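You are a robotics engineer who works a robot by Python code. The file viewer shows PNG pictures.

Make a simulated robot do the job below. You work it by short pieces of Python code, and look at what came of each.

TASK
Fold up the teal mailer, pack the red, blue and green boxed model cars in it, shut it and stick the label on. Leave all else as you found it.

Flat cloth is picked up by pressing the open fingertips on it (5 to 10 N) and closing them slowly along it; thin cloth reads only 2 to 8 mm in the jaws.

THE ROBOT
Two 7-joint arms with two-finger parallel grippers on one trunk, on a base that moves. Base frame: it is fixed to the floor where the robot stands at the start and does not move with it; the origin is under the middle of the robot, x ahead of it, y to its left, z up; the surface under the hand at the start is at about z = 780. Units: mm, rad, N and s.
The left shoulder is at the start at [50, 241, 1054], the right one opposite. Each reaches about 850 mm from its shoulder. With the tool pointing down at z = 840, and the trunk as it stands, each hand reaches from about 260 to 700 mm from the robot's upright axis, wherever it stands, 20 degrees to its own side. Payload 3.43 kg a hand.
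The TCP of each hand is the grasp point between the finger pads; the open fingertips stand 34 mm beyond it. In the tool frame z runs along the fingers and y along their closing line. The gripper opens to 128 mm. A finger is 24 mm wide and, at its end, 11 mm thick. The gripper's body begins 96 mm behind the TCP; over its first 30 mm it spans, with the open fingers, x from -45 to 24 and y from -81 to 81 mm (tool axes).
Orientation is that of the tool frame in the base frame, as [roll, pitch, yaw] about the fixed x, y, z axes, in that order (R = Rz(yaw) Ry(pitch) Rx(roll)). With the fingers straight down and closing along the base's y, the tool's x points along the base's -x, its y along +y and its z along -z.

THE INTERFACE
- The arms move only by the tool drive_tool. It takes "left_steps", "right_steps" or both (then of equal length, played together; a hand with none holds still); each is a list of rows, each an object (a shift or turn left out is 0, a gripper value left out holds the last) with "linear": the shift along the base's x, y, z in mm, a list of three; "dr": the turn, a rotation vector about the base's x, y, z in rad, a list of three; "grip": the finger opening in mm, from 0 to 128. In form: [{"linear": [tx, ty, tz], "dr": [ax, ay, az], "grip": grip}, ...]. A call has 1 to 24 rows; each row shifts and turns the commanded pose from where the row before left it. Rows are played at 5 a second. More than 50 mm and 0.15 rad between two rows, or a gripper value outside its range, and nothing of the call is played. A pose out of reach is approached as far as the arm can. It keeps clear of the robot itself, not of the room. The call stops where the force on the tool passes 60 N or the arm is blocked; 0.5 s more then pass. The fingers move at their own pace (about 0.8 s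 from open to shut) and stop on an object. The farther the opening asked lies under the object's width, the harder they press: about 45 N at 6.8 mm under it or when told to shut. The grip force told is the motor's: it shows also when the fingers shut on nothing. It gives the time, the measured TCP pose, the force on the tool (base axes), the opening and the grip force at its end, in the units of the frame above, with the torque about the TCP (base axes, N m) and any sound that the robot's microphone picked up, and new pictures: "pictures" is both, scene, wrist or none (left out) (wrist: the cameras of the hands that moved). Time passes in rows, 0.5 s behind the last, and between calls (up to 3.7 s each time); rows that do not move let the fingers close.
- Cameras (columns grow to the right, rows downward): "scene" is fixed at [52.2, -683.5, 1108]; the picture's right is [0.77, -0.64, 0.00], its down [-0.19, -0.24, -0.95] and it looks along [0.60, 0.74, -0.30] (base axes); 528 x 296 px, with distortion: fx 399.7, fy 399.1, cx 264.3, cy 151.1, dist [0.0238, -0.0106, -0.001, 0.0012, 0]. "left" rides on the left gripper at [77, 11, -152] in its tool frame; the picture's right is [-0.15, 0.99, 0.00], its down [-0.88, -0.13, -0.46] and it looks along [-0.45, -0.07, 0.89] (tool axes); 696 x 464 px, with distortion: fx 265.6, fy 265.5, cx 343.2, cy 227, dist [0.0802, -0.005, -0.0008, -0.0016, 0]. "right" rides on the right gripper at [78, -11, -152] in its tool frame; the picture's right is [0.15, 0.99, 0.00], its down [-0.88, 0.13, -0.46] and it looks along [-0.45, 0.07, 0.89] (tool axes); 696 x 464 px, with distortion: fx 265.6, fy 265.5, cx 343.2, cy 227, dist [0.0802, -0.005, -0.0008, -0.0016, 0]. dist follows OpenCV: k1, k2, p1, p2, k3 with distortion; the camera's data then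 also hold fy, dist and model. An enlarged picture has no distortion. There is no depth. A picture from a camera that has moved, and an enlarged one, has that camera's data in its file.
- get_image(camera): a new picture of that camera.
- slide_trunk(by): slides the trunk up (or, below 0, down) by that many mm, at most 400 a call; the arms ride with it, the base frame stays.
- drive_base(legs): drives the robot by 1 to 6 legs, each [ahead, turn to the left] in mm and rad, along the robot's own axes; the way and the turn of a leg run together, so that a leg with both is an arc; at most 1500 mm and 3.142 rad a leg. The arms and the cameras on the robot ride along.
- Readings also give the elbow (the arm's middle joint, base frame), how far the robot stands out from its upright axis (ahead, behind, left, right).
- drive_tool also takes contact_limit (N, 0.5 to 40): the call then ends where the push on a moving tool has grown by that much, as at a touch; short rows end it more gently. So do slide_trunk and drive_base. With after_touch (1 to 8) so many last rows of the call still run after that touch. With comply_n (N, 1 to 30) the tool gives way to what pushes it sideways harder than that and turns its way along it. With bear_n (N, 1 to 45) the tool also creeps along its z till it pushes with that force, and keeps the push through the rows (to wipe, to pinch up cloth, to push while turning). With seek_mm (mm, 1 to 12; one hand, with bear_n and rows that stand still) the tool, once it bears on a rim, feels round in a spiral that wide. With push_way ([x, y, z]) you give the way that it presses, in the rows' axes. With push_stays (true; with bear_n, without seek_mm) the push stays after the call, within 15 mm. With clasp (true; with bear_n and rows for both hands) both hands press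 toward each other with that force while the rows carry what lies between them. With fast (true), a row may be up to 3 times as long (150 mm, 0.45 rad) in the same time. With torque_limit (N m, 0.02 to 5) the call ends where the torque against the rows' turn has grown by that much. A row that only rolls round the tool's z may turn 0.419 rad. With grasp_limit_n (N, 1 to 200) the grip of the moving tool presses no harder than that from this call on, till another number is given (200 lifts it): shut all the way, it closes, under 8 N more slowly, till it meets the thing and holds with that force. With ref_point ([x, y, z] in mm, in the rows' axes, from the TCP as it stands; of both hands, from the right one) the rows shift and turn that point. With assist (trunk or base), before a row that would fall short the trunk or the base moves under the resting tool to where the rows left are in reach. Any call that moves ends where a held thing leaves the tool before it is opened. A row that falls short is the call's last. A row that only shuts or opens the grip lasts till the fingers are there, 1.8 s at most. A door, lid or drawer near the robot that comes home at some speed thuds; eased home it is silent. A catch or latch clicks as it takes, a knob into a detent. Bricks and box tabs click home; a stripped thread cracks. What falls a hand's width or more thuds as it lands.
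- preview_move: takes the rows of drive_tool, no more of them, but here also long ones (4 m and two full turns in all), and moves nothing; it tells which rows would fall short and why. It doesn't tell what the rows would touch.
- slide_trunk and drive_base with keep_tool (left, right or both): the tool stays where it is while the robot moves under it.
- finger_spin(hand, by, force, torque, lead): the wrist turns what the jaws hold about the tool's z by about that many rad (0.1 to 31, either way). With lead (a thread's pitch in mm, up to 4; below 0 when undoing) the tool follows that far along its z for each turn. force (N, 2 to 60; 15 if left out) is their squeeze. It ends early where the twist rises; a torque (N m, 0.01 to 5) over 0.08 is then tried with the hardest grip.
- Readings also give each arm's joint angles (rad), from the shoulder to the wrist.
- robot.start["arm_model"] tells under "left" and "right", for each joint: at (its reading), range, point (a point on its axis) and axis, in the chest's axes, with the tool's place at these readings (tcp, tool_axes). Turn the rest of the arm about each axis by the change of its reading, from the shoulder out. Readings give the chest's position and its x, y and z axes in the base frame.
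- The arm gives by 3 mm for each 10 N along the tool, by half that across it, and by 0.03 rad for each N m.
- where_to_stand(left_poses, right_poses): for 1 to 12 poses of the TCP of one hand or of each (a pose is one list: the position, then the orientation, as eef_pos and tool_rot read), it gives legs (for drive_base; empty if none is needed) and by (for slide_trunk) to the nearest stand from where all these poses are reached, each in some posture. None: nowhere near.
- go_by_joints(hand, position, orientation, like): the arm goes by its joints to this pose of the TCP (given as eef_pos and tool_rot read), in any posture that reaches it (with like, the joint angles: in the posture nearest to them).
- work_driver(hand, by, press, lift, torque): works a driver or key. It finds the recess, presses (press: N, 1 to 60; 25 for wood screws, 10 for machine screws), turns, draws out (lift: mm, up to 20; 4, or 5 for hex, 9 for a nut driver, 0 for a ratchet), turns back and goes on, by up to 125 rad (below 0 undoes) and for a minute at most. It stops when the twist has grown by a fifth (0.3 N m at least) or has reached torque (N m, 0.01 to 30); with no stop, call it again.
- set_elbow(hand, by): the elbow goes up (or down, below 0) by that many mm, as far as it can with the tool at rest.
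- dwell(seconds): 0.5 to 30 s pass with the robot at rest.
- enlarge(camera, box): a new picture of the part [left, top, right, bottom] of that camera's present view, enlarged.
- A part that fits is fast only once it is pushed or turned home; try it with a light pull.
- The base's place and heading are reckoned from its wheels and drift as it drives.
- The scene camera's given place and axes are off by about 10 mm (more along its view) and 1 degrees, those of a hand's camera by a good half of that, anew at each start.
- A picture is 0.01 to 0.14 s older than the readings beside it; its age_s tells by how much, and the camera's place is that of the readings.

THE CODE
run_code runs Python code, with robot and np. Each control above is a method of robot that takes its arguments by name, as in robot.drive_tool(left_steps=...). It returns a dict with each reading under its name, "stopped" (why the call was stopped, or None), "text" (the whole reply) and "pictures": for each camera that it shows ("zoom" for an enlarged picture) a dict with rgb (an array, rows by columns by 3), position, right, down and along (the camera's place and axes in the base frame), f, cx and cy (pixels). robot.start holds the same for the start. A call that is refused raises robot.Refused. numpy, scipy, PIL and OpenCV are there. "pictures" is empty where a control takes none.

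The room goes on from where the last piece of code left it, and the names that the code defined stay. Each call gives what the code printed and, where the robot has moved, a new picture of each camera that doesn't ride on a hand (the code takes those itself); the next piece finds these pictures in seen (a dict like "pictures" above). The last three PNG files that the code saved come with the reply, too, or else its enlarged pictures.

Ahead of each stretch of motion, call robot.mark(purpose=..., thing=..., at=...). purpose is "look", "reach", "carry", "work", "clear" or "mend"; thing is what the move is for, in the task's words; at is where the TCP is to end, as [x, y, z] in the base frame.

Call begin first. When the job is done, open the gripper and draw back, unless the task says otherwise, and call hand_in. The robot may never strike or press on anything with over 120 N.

Request:
begin()

```text
The code runs in /workdir/runs/start0.
time: 0.0
left_eef_pos: [330.9, 440.6, 991.8]
left_tool_rot: [-3.14, 0.002, -3.139]
left_ft_force: [0.0, 0.6, -0.6]
left_moment: [-0.01, 0.0, 0.03]
left_opening: 127.8
left_grasp_force: 0.2
left_joint angles: [0.194, 1.993, 0.082, 1.904, 2.059, -1.688, 0.34]
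left_elbow: [44.1, 523.6, 1182.1]
right_eef_pos: [367.8, 63.4, 986.9]
right_tool_rot: [-3.141, 0.001, -3.141]
right_ft_force: [-0.4, 0.4, 0.0]
right_moment: [-0.02, 0.02, -0.02]
right_opening: 127.9
right_grasp_force: 0.1
right_joint angles: [1.744, -0.021, -1.211, 1.51, -1.408, 1.932, -1.548]
right_elbow: [353.4, -216.5, 1114.4]
trunk travel left (down, up): [-225.0, 176.0]
robot x, y, heading: [-0.2, 3.2, 0.0]
stands out: [419.0, 280.0, 592.0, 297.0]
chest position: [0.2, -0.3, 1053.5]
chest axes: [[1.0, 0.0, 0.0], [0.0, 1.0, 0.0], [0.0, 0.0, 1.0]]
at 0 s; pictures: scene
```

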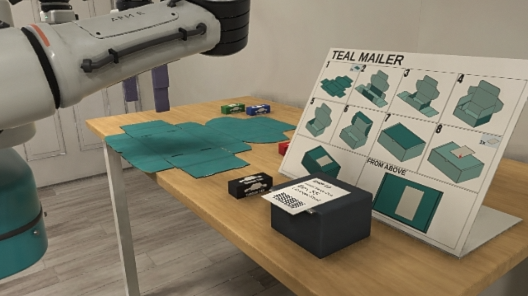

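```python
from PIL import Image
import cv2
print(robot.start.keys())
print(robot.start['arm_model'])
def save(p,name):
    Image.fromarray(p['rgb']).save(name)
r=robot.get_image(camera='left'); L0=r['pictures']['left']; save(L0,'L0.png')
r=robot.get_image(camera='right'); R0=r['pictures']['right']; save(R0,'R0.png')
r=robot.enlarge(camera='scene',box=[270,40,528,260]); save(r['pictures']['zoom'],'card.png')
print({k:v for k,v in L0.items() if k!='rgb'})
print({k:v for k,v in R0.items() if k!='rgb'})
print({k:v for k,v in r['pictures']['zoom'].items() if k!='rgb'}, r['pictures']['zoom']['rgb'].shape)
```

```text
dict_keys(['stopped', 'text', 'time', 'left_eef_pos', 'left_tool_rot', 'left_ft_force', 'left_moment', 'left_opening', 'left_grasp_force', 'left_joint angles', 'left_elbow', 'right_eef_pos', 'right_tool_rot', 'right_ft_force', 'right_moment', 'right_opening', 'right_grasp_force', 'right_joint angles', 'right_elbow', 'trunk travel left (down, up)', 'robot x, y, heading', 'stands out', 'chest position', 'chest axes', 'pictures', 'arm_model'])
{'left': {'at': [0.19303, 1.99299, 0.08133, 1.90398, 2.05914, -1.68791, 0.34034], 'range': [[-1.15192, 2.96706], [-0.40143, 2.56563], [-2.56563, 2.56563], [0.03491, 2.51327], [-2.86234, 2.86234], [-2.00713, 2.00713], [-3.00197, 3.00197]], 'point': [[50.0, 176.8, 0.0], [50.0, 241.2, 0.0], [42.7, 326.0, 37.4], [44.9, 523.3, 130.0], [139.7, 508.6, 150.6], [330.7, 441.3, 174.6], [330.8, 441.3, 119.6]], 'axis': [[0.0, -1.0, 0.0], [0.9814, 0.0, 0.1918], [0.0786, -0.9122, -0.4022], [0.2542, 0.4084, -0.8767], [-0.9366, 0.3298, -0.1179], [-0.3321, -0.9432, -0.0005], [-0.0012, -0.0002, 1.0]], 'slides': [False, False, False, False, False, False, False], 'tcp': [331.0, 441.4, -61.4], 'tool_axes': [[-1.0, -0.0018, -0.0012], [-0.0018, 1.0,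 0.0002], [0.0012, 0.0002, -1.0]]}, 'right': {'at': [1.74411, -0.02164, -1.21056, 1.51023, -1.40796, 1.93225, -1.54828], 'range': [[-1.15192, 2.96706], [-0.40143, 2.56563], [-2.56563, 2.56563], [0.03491, 2.51327], [-2.86234, 2.86234], [-2.00713, 2.00713], [-3.00197, 3.00197]], 'point': [[50.0, -176.7, 0.0], [50.0, -241.1, 0.0], [141.6, -239.1, 16.0], [353.7, -215.7, 60.3], [371.4, -126.7, 97.3], [367.1, 64.1, 169.4], [367.1, 64.1, 114.4]], 'axis': [[0.0, -1.0, 0.0], [0.1725, 0.0, -0.985], [0.9848, 0.0216, 0.1725], [-0.1539, -0.3525, 0.9231], [-0.0209, 0.9352, 0.3536], [-0.9997, -0.0225, 0.0003], [-0.0003, 0.0, -1.0]], 'slides': [False, False, False, False, False, False, False], 'tcp': [367.1, 64.1, -66.6], 'tool_axes': [[-1.0, 0.0001, 0.0003], [0.0001, 1.0, 0.0], [-0.0003, 0.0, -1.0]]}}
{'position': array([ 253.5,  451.9, 1143.8]), 'right': array([1.445e-01, 9.895e-01, 7.000e-04]), 'down': array([ 0.8801, -0.1289,  0.4568]), 'along': array([ 0.4522, -0.0654, -0.8895]), 'f': 265.6, 'cx': 343.2, 'cy': 227.0, 'fy': 265.5, 'dist': array([ 0.0802, -0.005 , -0.0008, -0.0016,  0.    ]), 'model': 'radial', 'age_s': 0.035}
{'position': array([ 289.3,   54. , 1138.7]), 'right': array([-1.461e-01,  9.892e-01, -4.000e-04]), 'down': array([0.8808, 0.1303, 0.4554]), 'along': array([ 0.4505,  0.0662, -0.8903]), 'f': 265.6, 'cx': 343.2, 'cy': 227.0, 'fy': 265.5, 'dist': array([ 0.0802, -0.005 , -0.0008, -0.0016,  0.    ]), 'model': 'radial', 'age_s': 0.021}
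{'position': array([  52.2, -683.5, 1108. ]), 'right': array([ 0.7725, -0.635 ,  0.    ]), 'down': array([-0.1933, -0.2352, -0.9525]), 'along': array([ 0.6049,  0.7358, -0.3044]), 'f': 538.2, 'cx': 164.7, 'cy': 149.4, 'age_s': 0.048} (296, 528, 3)
at 0 s; pictures: L0.png, R0.png, card.png
```

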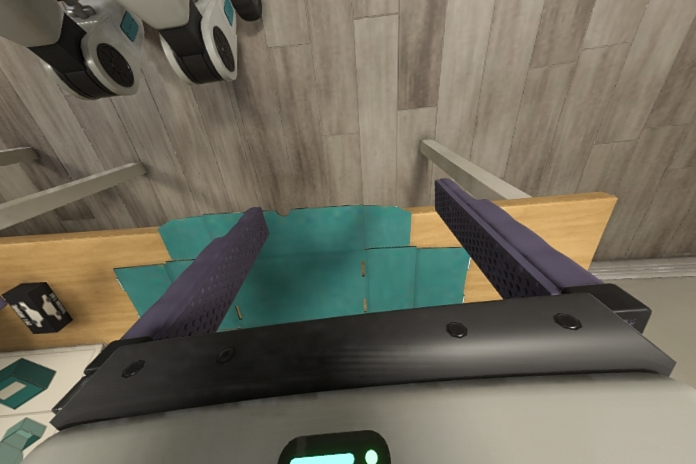

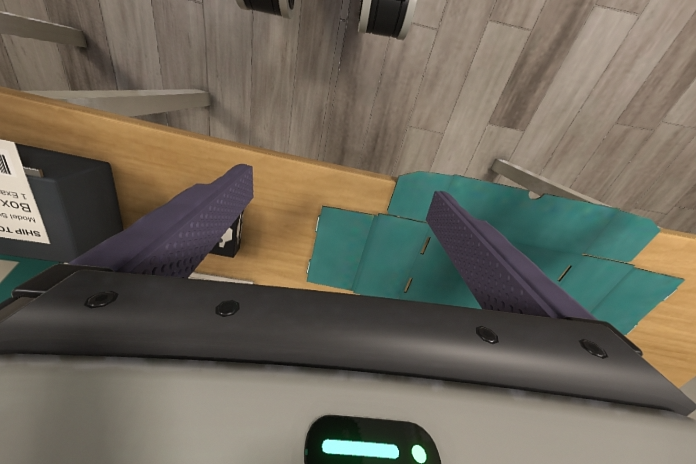

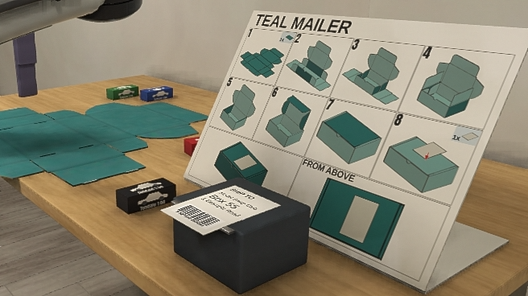

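```python
def zoom(cam,box,name,scale=2):
    r=robot.enlarge(camera=cam,box=box); p=r['pictures']['zoom']
    im=Image.fromarray(p['rgb']); im=im.resize((im.width*scale,im.height*scale),Image.LANCZOS); im.save(name)
    return p
z=zoom('scene',[315,58,403,110],'c1.png')
z=zoom('scene',[390,58,510,135],'c2.png')
z=zoom('scene',[298,96,386,150],'c3.png')
```

```text
at 0 s; pictures: c1.png, c2.png, c3.png
```

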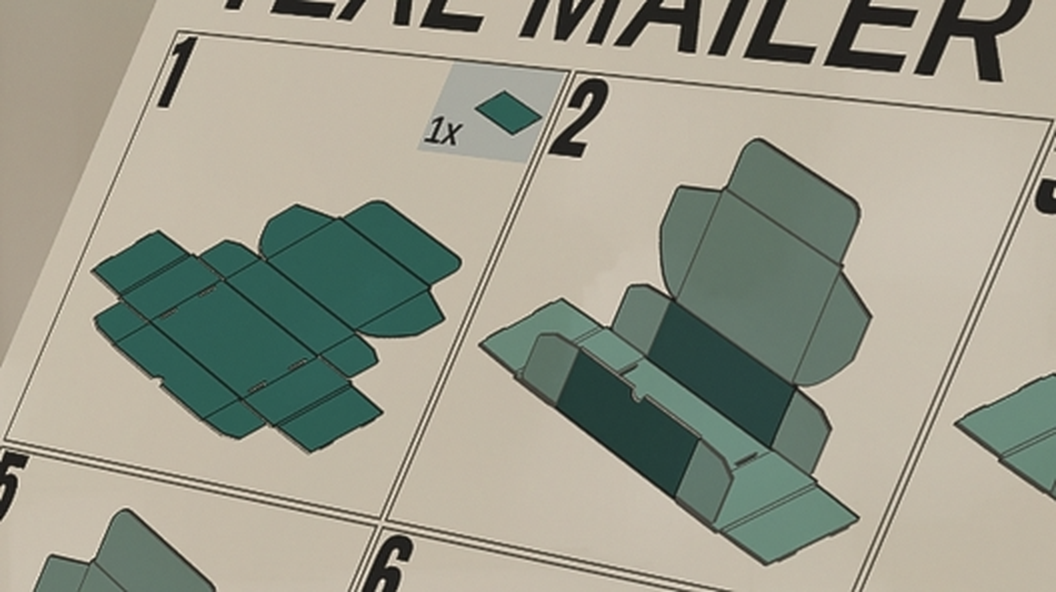

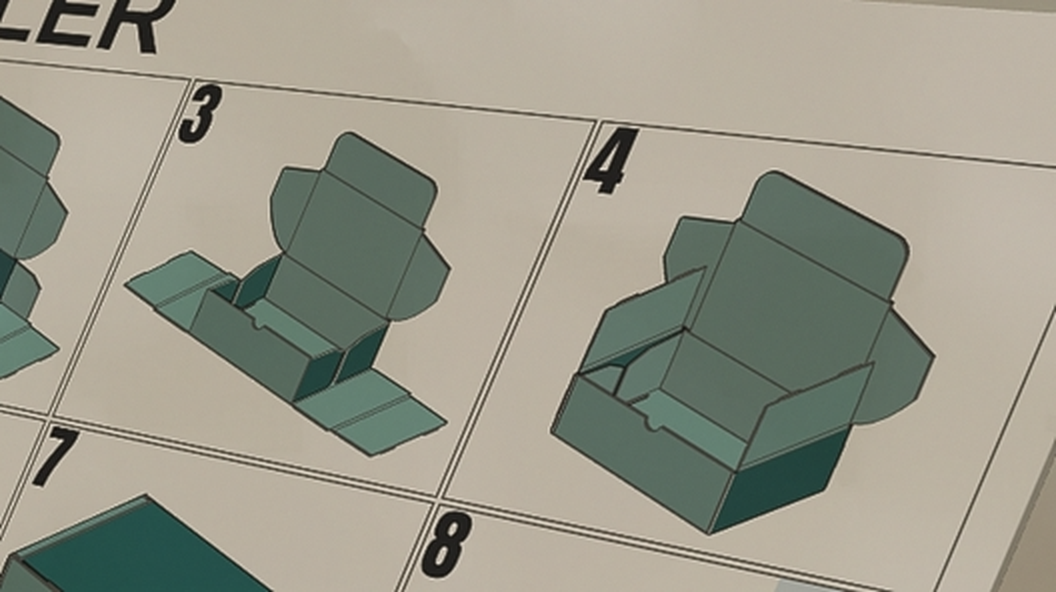

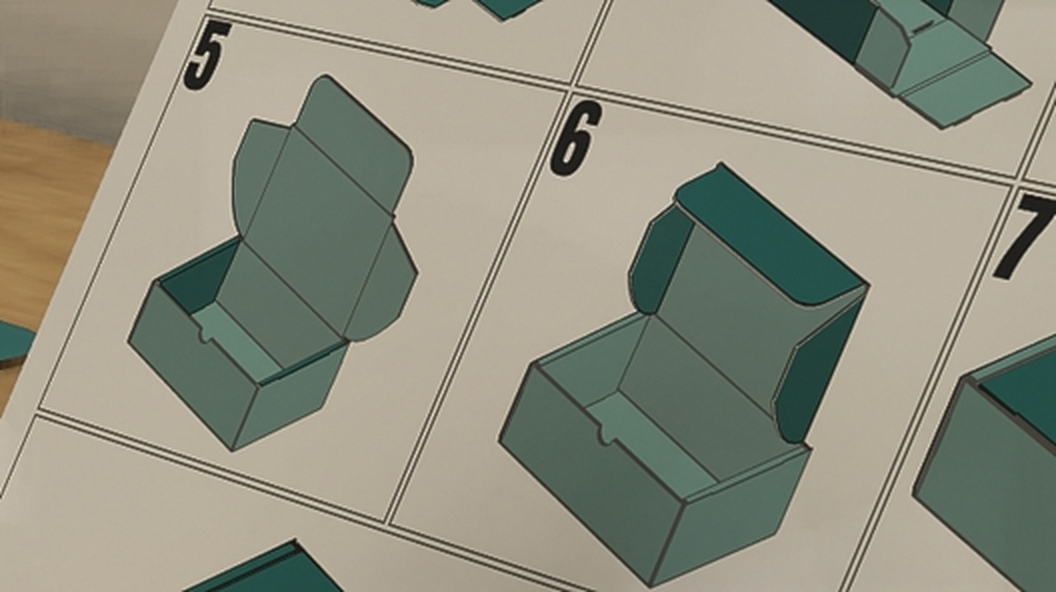

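```python
z=zoom('scene',[370,115,510,190],'c4.png')
z=zoom('scene',[290,140,470,240],'c5.png')
z=zoom('scene',[95,90,305,190],'c6.png')
```

```text
at 0 s; pictures: c4.png, c5.png, c6.png
```

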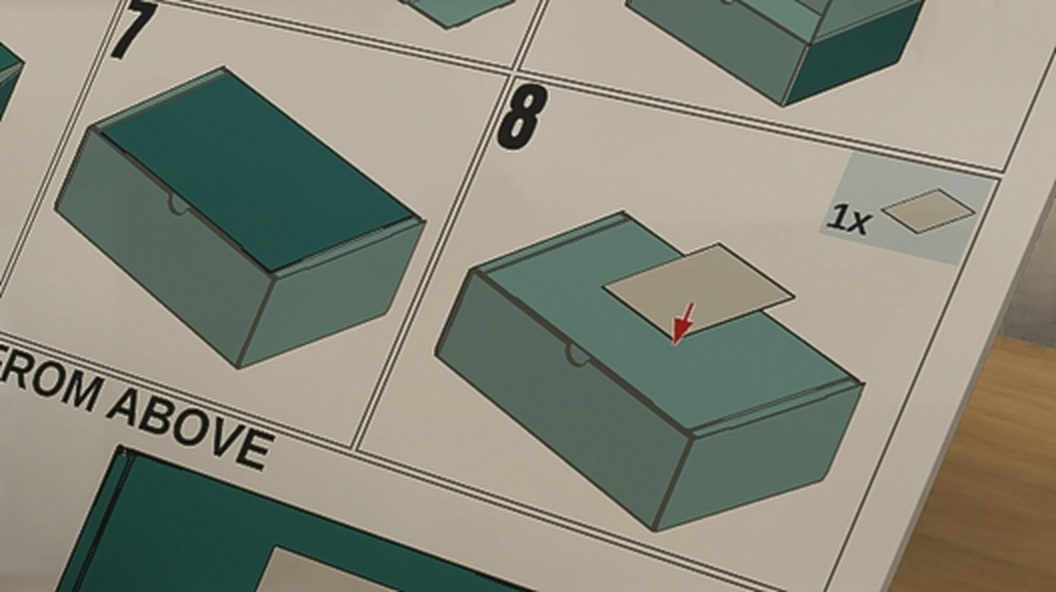

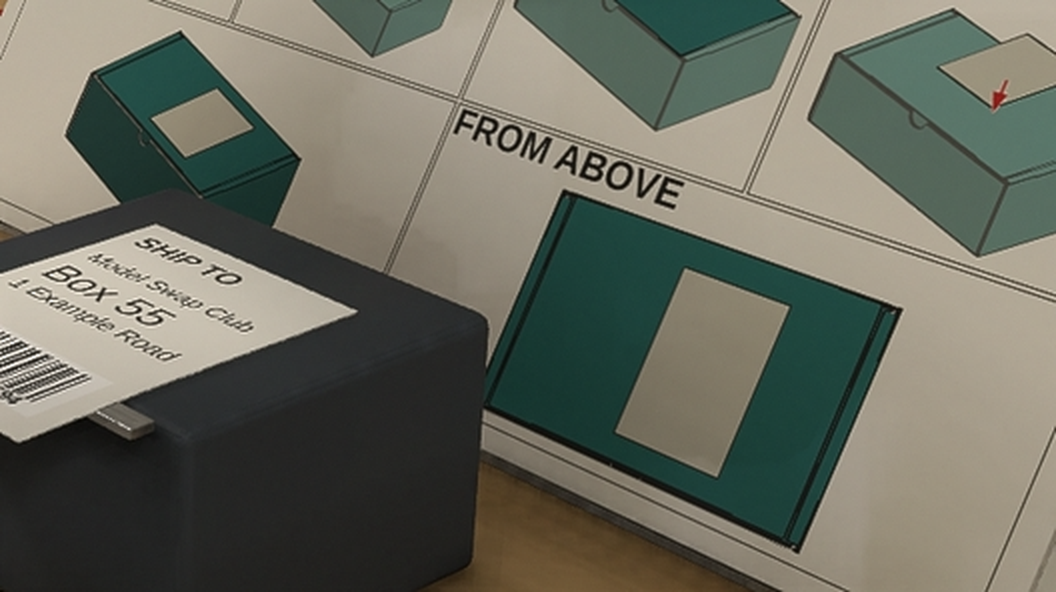

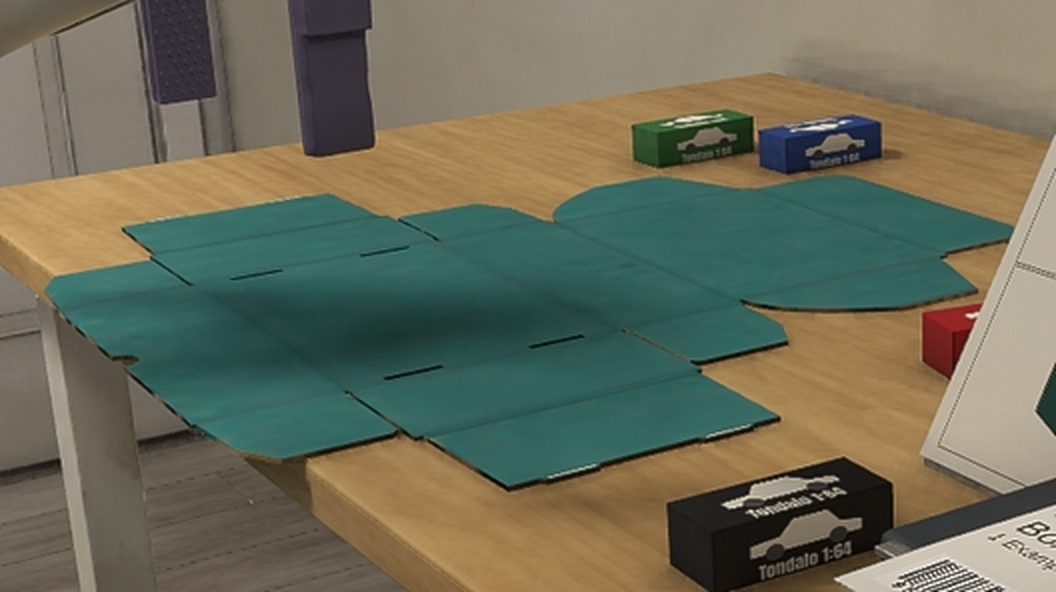

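```python
from scipy.spatial.transform import Rotation as Rot
def Kd(p):
    K=np.array([[p['f'],0,p['cx']],[0,p.get('fy',p['f']),p['cy']],[0,0,1.]])
    d=np.array(p.get('dist',np.zeros(5)),float)
    return K,d
def Rcw(p):
    M=np.array([p['right'],p['down'],p['along']],float)
    u,s,vt=np.linalg.svd(M); return u@vt
def proj(p,P):
    P=np.atleast_2d(np.array(P,float)); K,d=Kd(p)
    c=(P-p['position'])@Rcw(p).T
    z=np.maximum(c[:,2],1e-6)
    x=c[:,0]/z;y=c[:,1]/z;r2=x*x+y*y
    rad=1+d[0]*r2+d[1]*r2**2
    xd=x*rad+2*d[2]*x*y+d[3]*(r2+2*x*x); yd=y*rad+d[2]*(r2+2*y*y)+2*d[3]*x*y
    o=np.stack([K[0,0]*xd+K[0,2],K[1,1]*yd+K[1,2]],1)
    o[(c[:,2]<=0)|(r2>6)]=-1e4
    return o
def ray(p,uv):
    K,d=Kd(p)
    n=cv2.undistortPointsIter(np.array(uv,float).reshape(-1,1,2),K,d,None,None,(3,50,1e-9)).reshape(-1,2)
    v=np.c_[n,np.ones(len(n))]@Rcw(p)
    return v/np.linalg.norm(v,axis=1,keepdims=True)
def onz(p,uv,z):
    v=ray(p,uv); t=(z-p['position'][2])/v[:,2]
    return p['position']+v*t[:,None]
def ortho(p,x0,x1,y0,y1,z,s=1.5,grid=50):
    # image: up=+x, left=+y
    xs=x1-np.arange(int((x1-x0)*s))/s; ys=y1-np.arange(int((y1-y0)*s))/s
    X,Y=np.meshgrid(xs,ys,indexing='ij')
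    uv=proj(p,np.c_[X.ravel(),Y.ravel(),np.full(X.size,z)]).astype(np.float32)
    im=cv2.remap(p['rgb'],uv[:,0].reshape(X.shape),uv[:,1].reshape(X.shape),cv2.INTER_CUBIC)
    im=np.ascontiguousarray(im)
    if grid:
        for x in range(int(np.ceil(x0/grid))*grid,int(x1),grid):
            r=int(round((x1-x)*s)); cv2.putText(im,str(x),(2,r-2),0,0.4,(255,255,0),1)
            for y in range(int(np.ceil(y0/grid))*grid,int(y1),grid):
                c=int(round((y1-y)*s)); cv2.drawMarker(im,(c,r),(255,255,0),cv2.MARKER_CROSS,5,1)
        for y in range(int(np.ceil(y0/grid))*grid,int(y1),grid):
            c=int(round((y1-y)*s)); cv2.putText(im,str(y),(c-10,12),0,0.4,(255,255,0),1)
    return im
zs=robot.enlarge(camera='scene',box=[95,90,305,190])['pictures']['zoom']
S0=robot.get_image(camera='scene')['pictures']['scene']
Image.fromarray(ortho(zs,200,900,-150,650,783,1.3)).save('o1.png')
Image.fromarray(ortho(L0,200,600,-150,650,783,1.3)).save('o2.png')
Image.fromarray(ortho(R0,200,600,-350,650,783,1.1)).save('o3.png')
```

```text
at 0 s; pictures: o1.png, o2.png, o3.png
```

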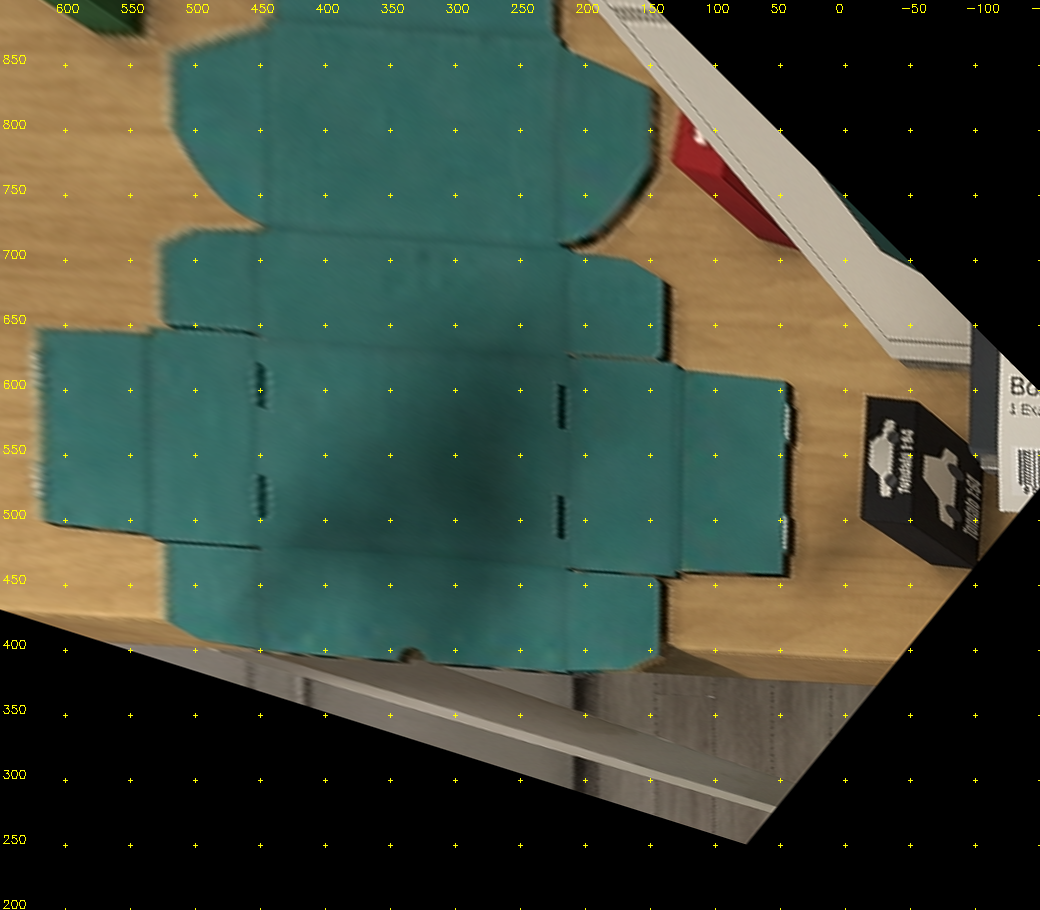

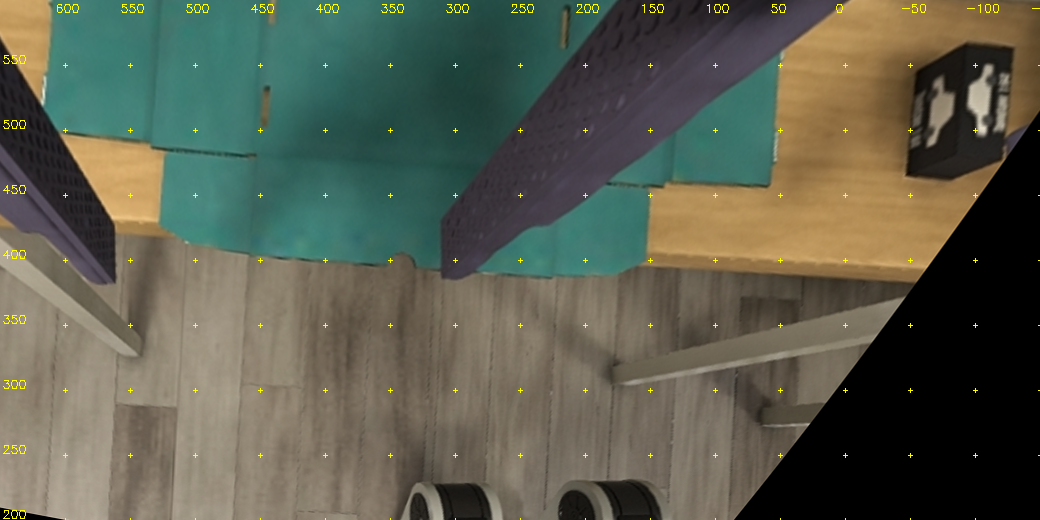

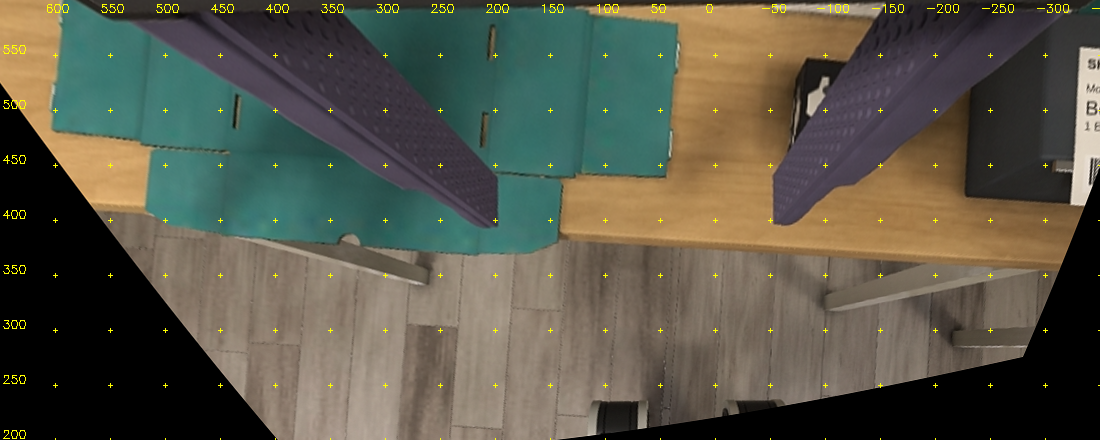

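```python
z=zoom('scene',[170,140,258,190],'c1.png')
z=zoom('scene',[220,110,308,160],'c2.png')
z=zoom('scene',[98,115,186,165],'c3.png')
```

```text
at 0 s; pictures: c1.png, c2.png, c3.png
```

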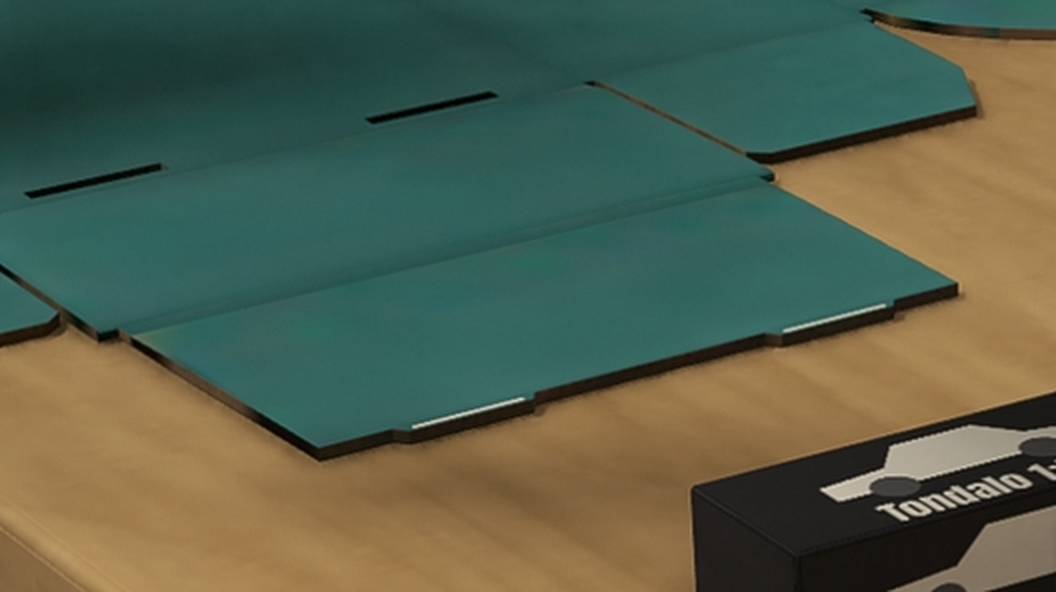

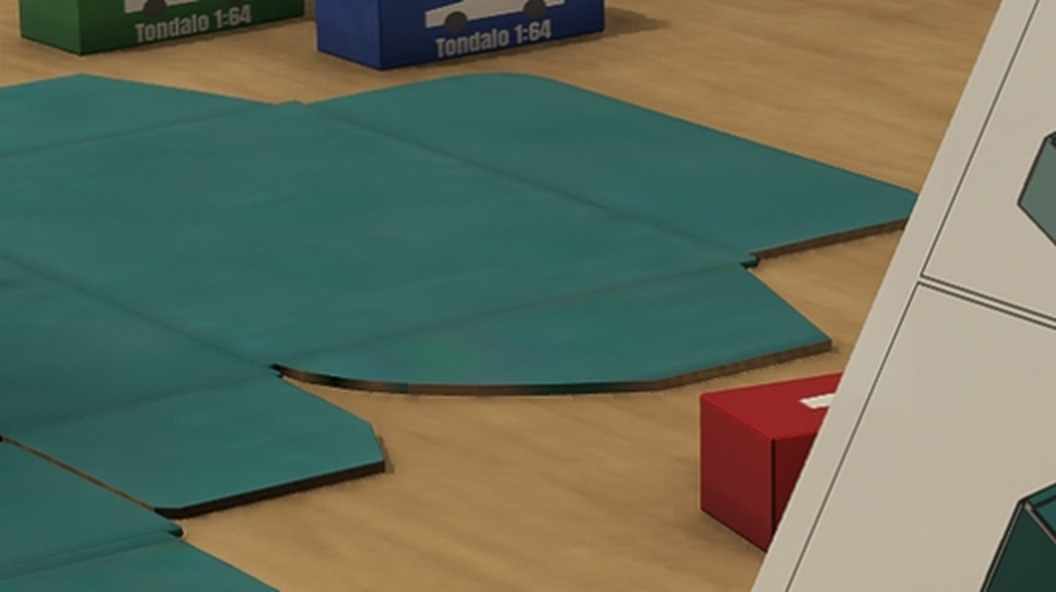

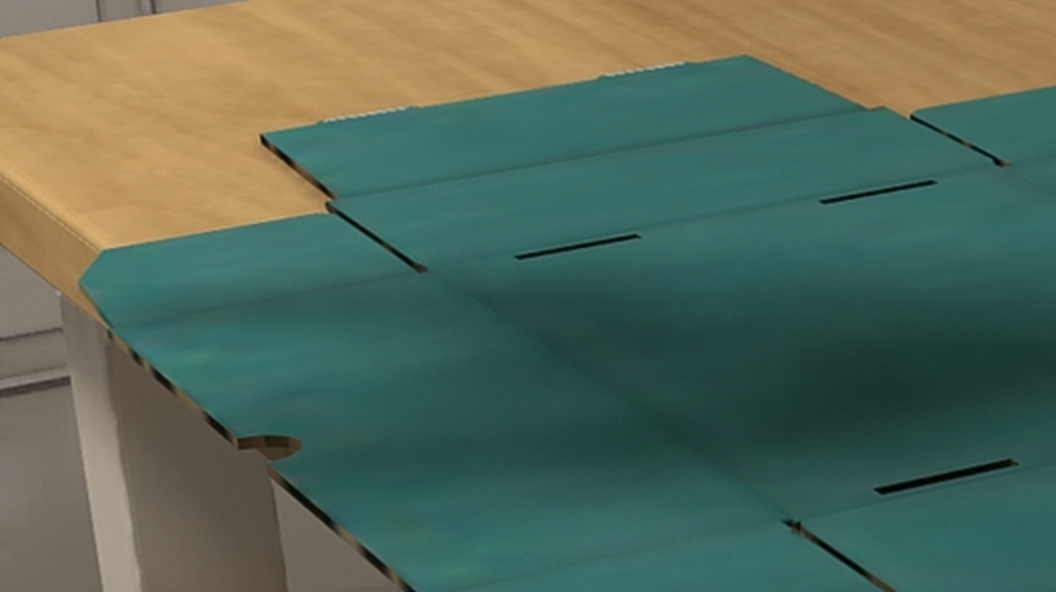

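```python
z=zoom('right',[295,165,475,300],'c1.png',1)
z=zoom('left',[340,170,520,320],'c2.png',1)
z=zoom('scene',[250,160,390,260],'c3.png')
```

```text
at 0 s; pictures: c1.png, c2.png, c3.png
```

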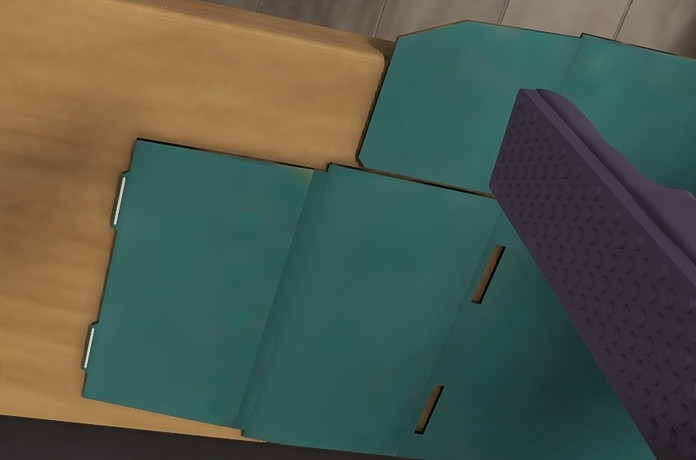

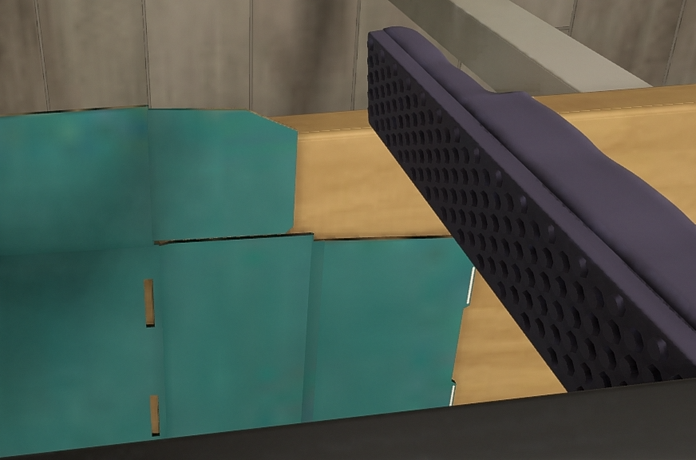

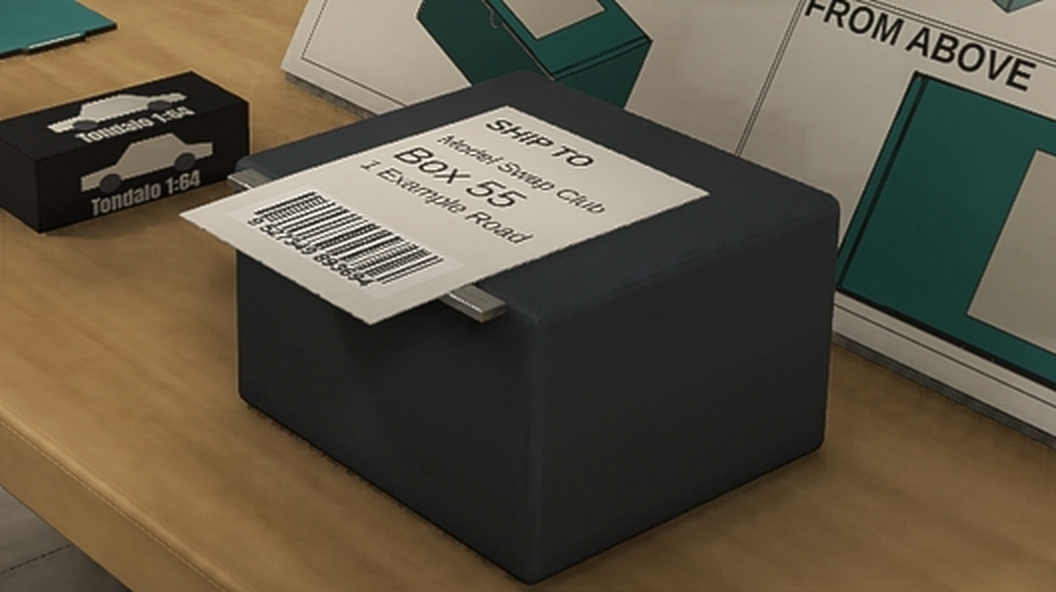

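```python
SZ={'scene':(528,296),'left':(696,464),'right':(696,464)}
def hi(cam,box=None,zm=4):
    W,H=SZ[cam]
    base=robot.get_image(camera=cam); b=base['pictures'][cam]
    if box is None: box=[0,0,W,H]
    x0,y0,x1,y1=[int(v) for v in box]; x0=max(x0,0);y0=max(y0,0);x1=min(x1,W);y1=min(y1,H)
    tw,th=W/zm,H/zm
    K,d=Kd(b)
    edge=np.array([[x0,y0],[x1,y0],[x0,y1],[x1,y1],[(x0+x1)/2,y0],[(x0+x1)/2,y1],[x0,(y0+y1)/2],[x1,(y0+y1)/2]],float)
    n=cv2.undistortPoints(edge.reshape(-1,1,2),K,d).reshape(-1,2)
    f=b['f']*zm; lo=n.min(0)*f; hi_=n.max(0)*f
    w,h=int(hi_[0]-lo[0]),int(hi_[1]-lo[1]); cx,cy=-lo[0],-lo[1]
    acc=np.zeros((h,w,3),np.float32); wt=np.zeros((h,w),np.float32)
    nx=max(1,int(np.ceil((x1-x0-tw)/(tw*0.85)))+1); ny=max(1,int(np.ceil((y1-y0-th)/(th*0.85)))+1)
    for ty in np.linspace(y0,max(y0,y1-th),ny):
        for tx in np.linspace(x0,max(x0,x1-tw),nx):
            tx=min(tx,W-tw); ty=min(ty,H-th)
            z=robot.enlarge(camera=cam,box=[int(tx),int(ty),int(tx+tw),int(ty+th)])['pictures']['zoom']
            s=f/z['f']; M=np.array([[s,0,cx-s*z['cx']],[0,s,cy-s*z['cy']]])
            hh,ww=z['rgb'].shape[:2]
            m=np.minimum.outer(np.minimum(np.arange(hh),np.arange(hh)[::-1]),np.minimum(np.arange(ww),np.arange(ww)[::-1])).astype(np.float32).clip(0,30)**2
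            mm=cv2.warpAffine(m,M,(w,h)); acc+=cv2.warpAffine(z['rgb'].astype(np.float32),M,(w,h),flags=cv2.INTER_CUBIC,borderMode=cv2.BORDER_REPLICATE)*mm[...,None]; wt+=mm
    rgb=(acc/np.maximum(wt,1e-6)[...,None]).clip(0,255).astype(np.uint8)
    return dict(rgb=rgb,position=np.array(b['position']),right=b['right'],down=b['down'],along=b['along'],f=f,cx=cx,cy=cy,cam=cam)
import time
t=time.time()
HS0=hi('scene',None,5); print(time.time()-t)
HL0=hi('left',[0,100,696,400],4); HR0=hi('right',[0,80,696,380],4); print(time.time()-t)
print(HS0['rgb'].shape,HL0['rgb'].shape)
Image.fromarray(HS0['rgb']).resize((1320,740),Image.LANCZOS).save('c1.png')
Image.fromarray(ortho(HL0,360,640,20,650,783,2.2)).save('c2.png')
Image.fromarray(ortho(HR0,360,640,20,650,783,2.2)).save('c3.png')
print(robot.get_image(camera='left').keys())
```

```text
46.72922205924988
89.0813684463501
(1477, 2618, 3) (1171, 2523, 3)
dict_keys(['stopped', 'text', 'taken', 'pictures'])
at 0 s; pictures: c1.png, c2.png, c3.png
```

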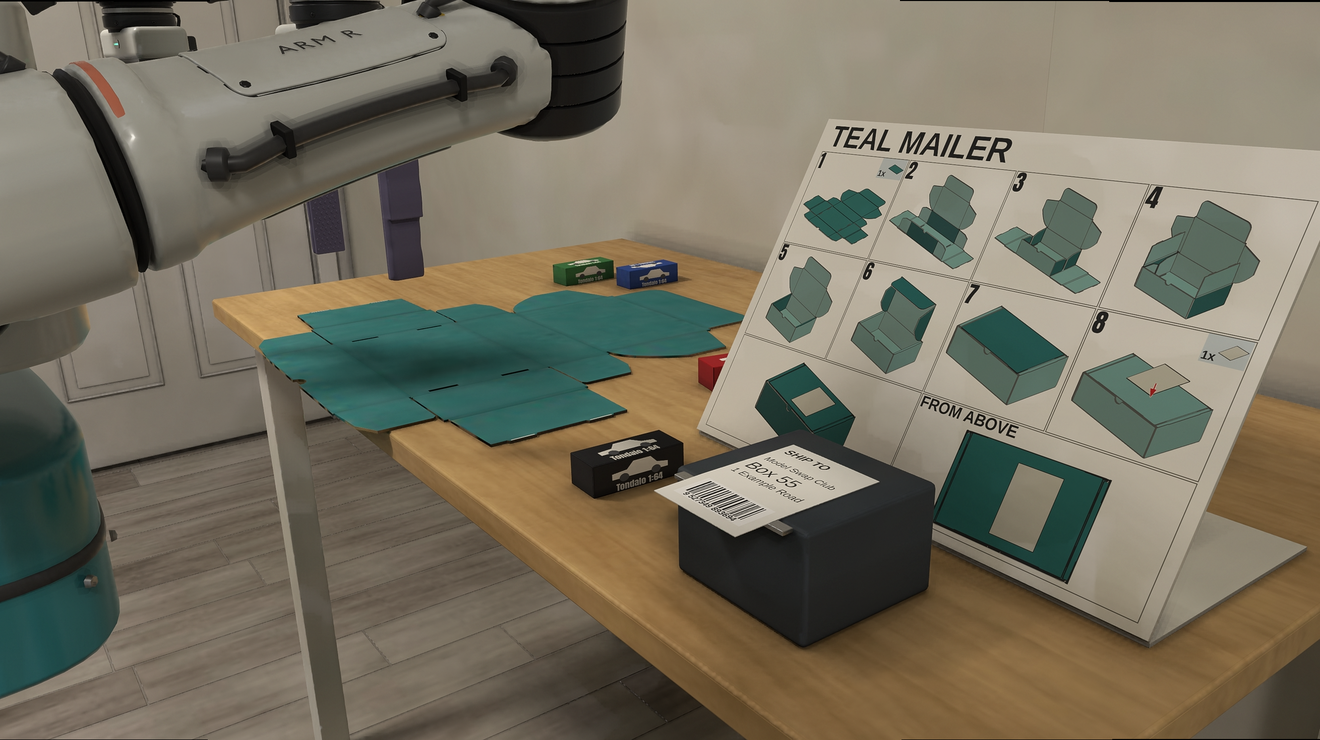

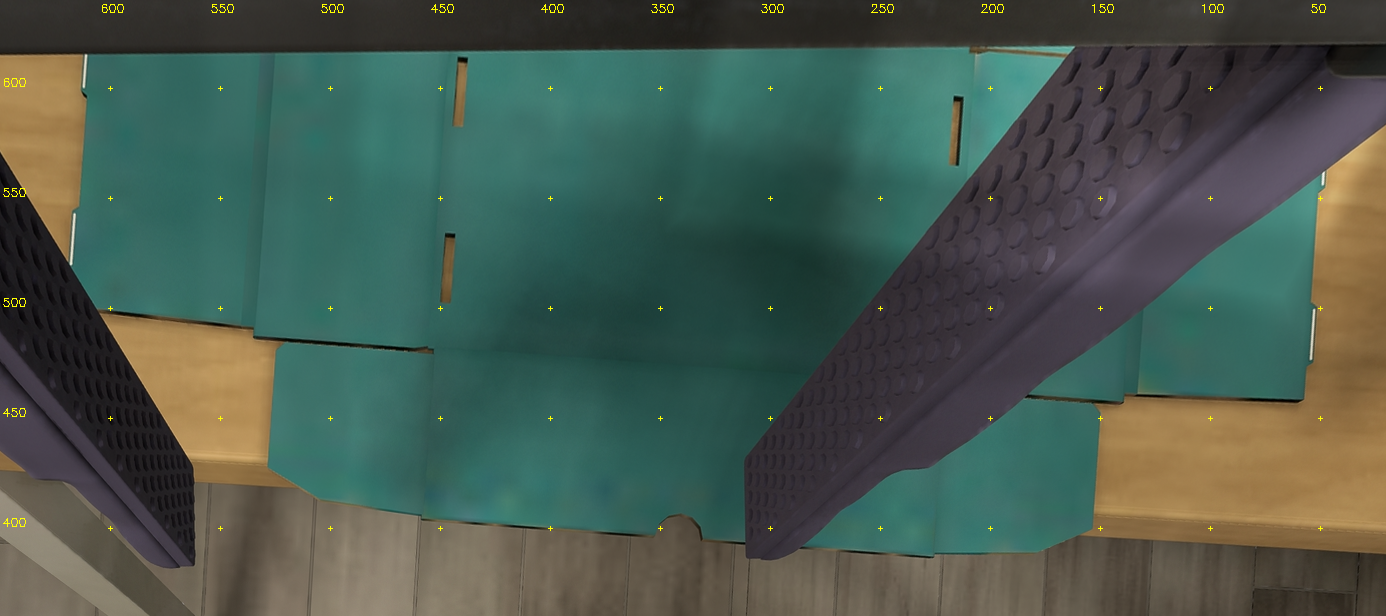

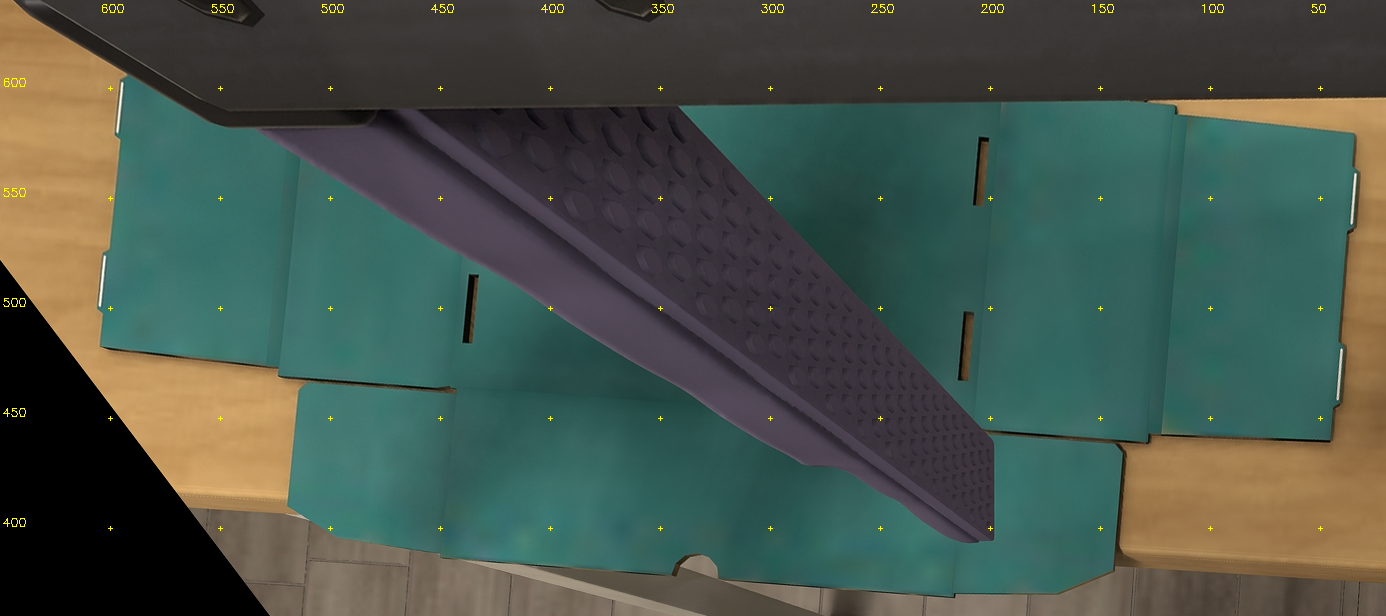

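```python
st=robot.start
def Rm(rpy): return Rot.from_euler('xyz',rpy).as_matrix()
def toolpts(st,h,P): return np.array(st[h+'_eef_pos'])+np.atleast_2d(P)@Rm(st[h+'_tool_rot']).T
def draw(p,polys,col=(255,255,0),im=None,th=1):
    im=p['rgb'].copy() if im is None else im
    for P in polys:
        P=np.array(P,float)
        Q=np.concatenate([np.linspace(P[i],P[i+1],8) for i in range(len(P)-1)]) if len(P)>1 else P
        uv=proj(p,Q)
        if len(Q)==1: cv2.drawMarker(im,tuple(int(round(v)) for v in uv[0]),col,cv2.MARKER_CROSS,9,1)
        for a,b in zip(uv[:-1],uv[1:]):
            if min(a.min(),b.min())>-5000 and max(a.max(),b.max())<20000: cv2.line(im,tuple(int(round(v*8)) for v in a),tuple(int(round(v*8)) for v in b),col,th,cv2.LINE_AA,3)
    return im
for h,p,n in (('left',HL0,'c1.png'),('right',HR0,'c2.png')):
    pol=[toolpts(st,h,[[12,s*64,-80],[12,s*64,34],[-12,s*64,34],[-12,s*64,-80]]) for s in(1,-1)]
    im=draw(p,pol); print([proj(p,q).round(1).tolist() for q in pol])
    Image.fromarray(im[150:1150,300:2300]).save(n)
```

```text
[[[1967.2, 705.4], [1581.3, 308.6], [1581.7, 429.7], [1926.6, 905.8]], [[539.7, 870.1], [894.6, 406.2], [930.1, 517.5], [643.4, 1038.9]]]
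[[[1919.1, 954.3], [1575.3, 486.7], [1540.7, 597.7], [1818.5, 1122.0]], [[491.9, 794.9], [888.6, 391.0], [889.1, 511.7], [535.3, 993.8]]]
at 0 s; pictures: c1.png, c2.png
```

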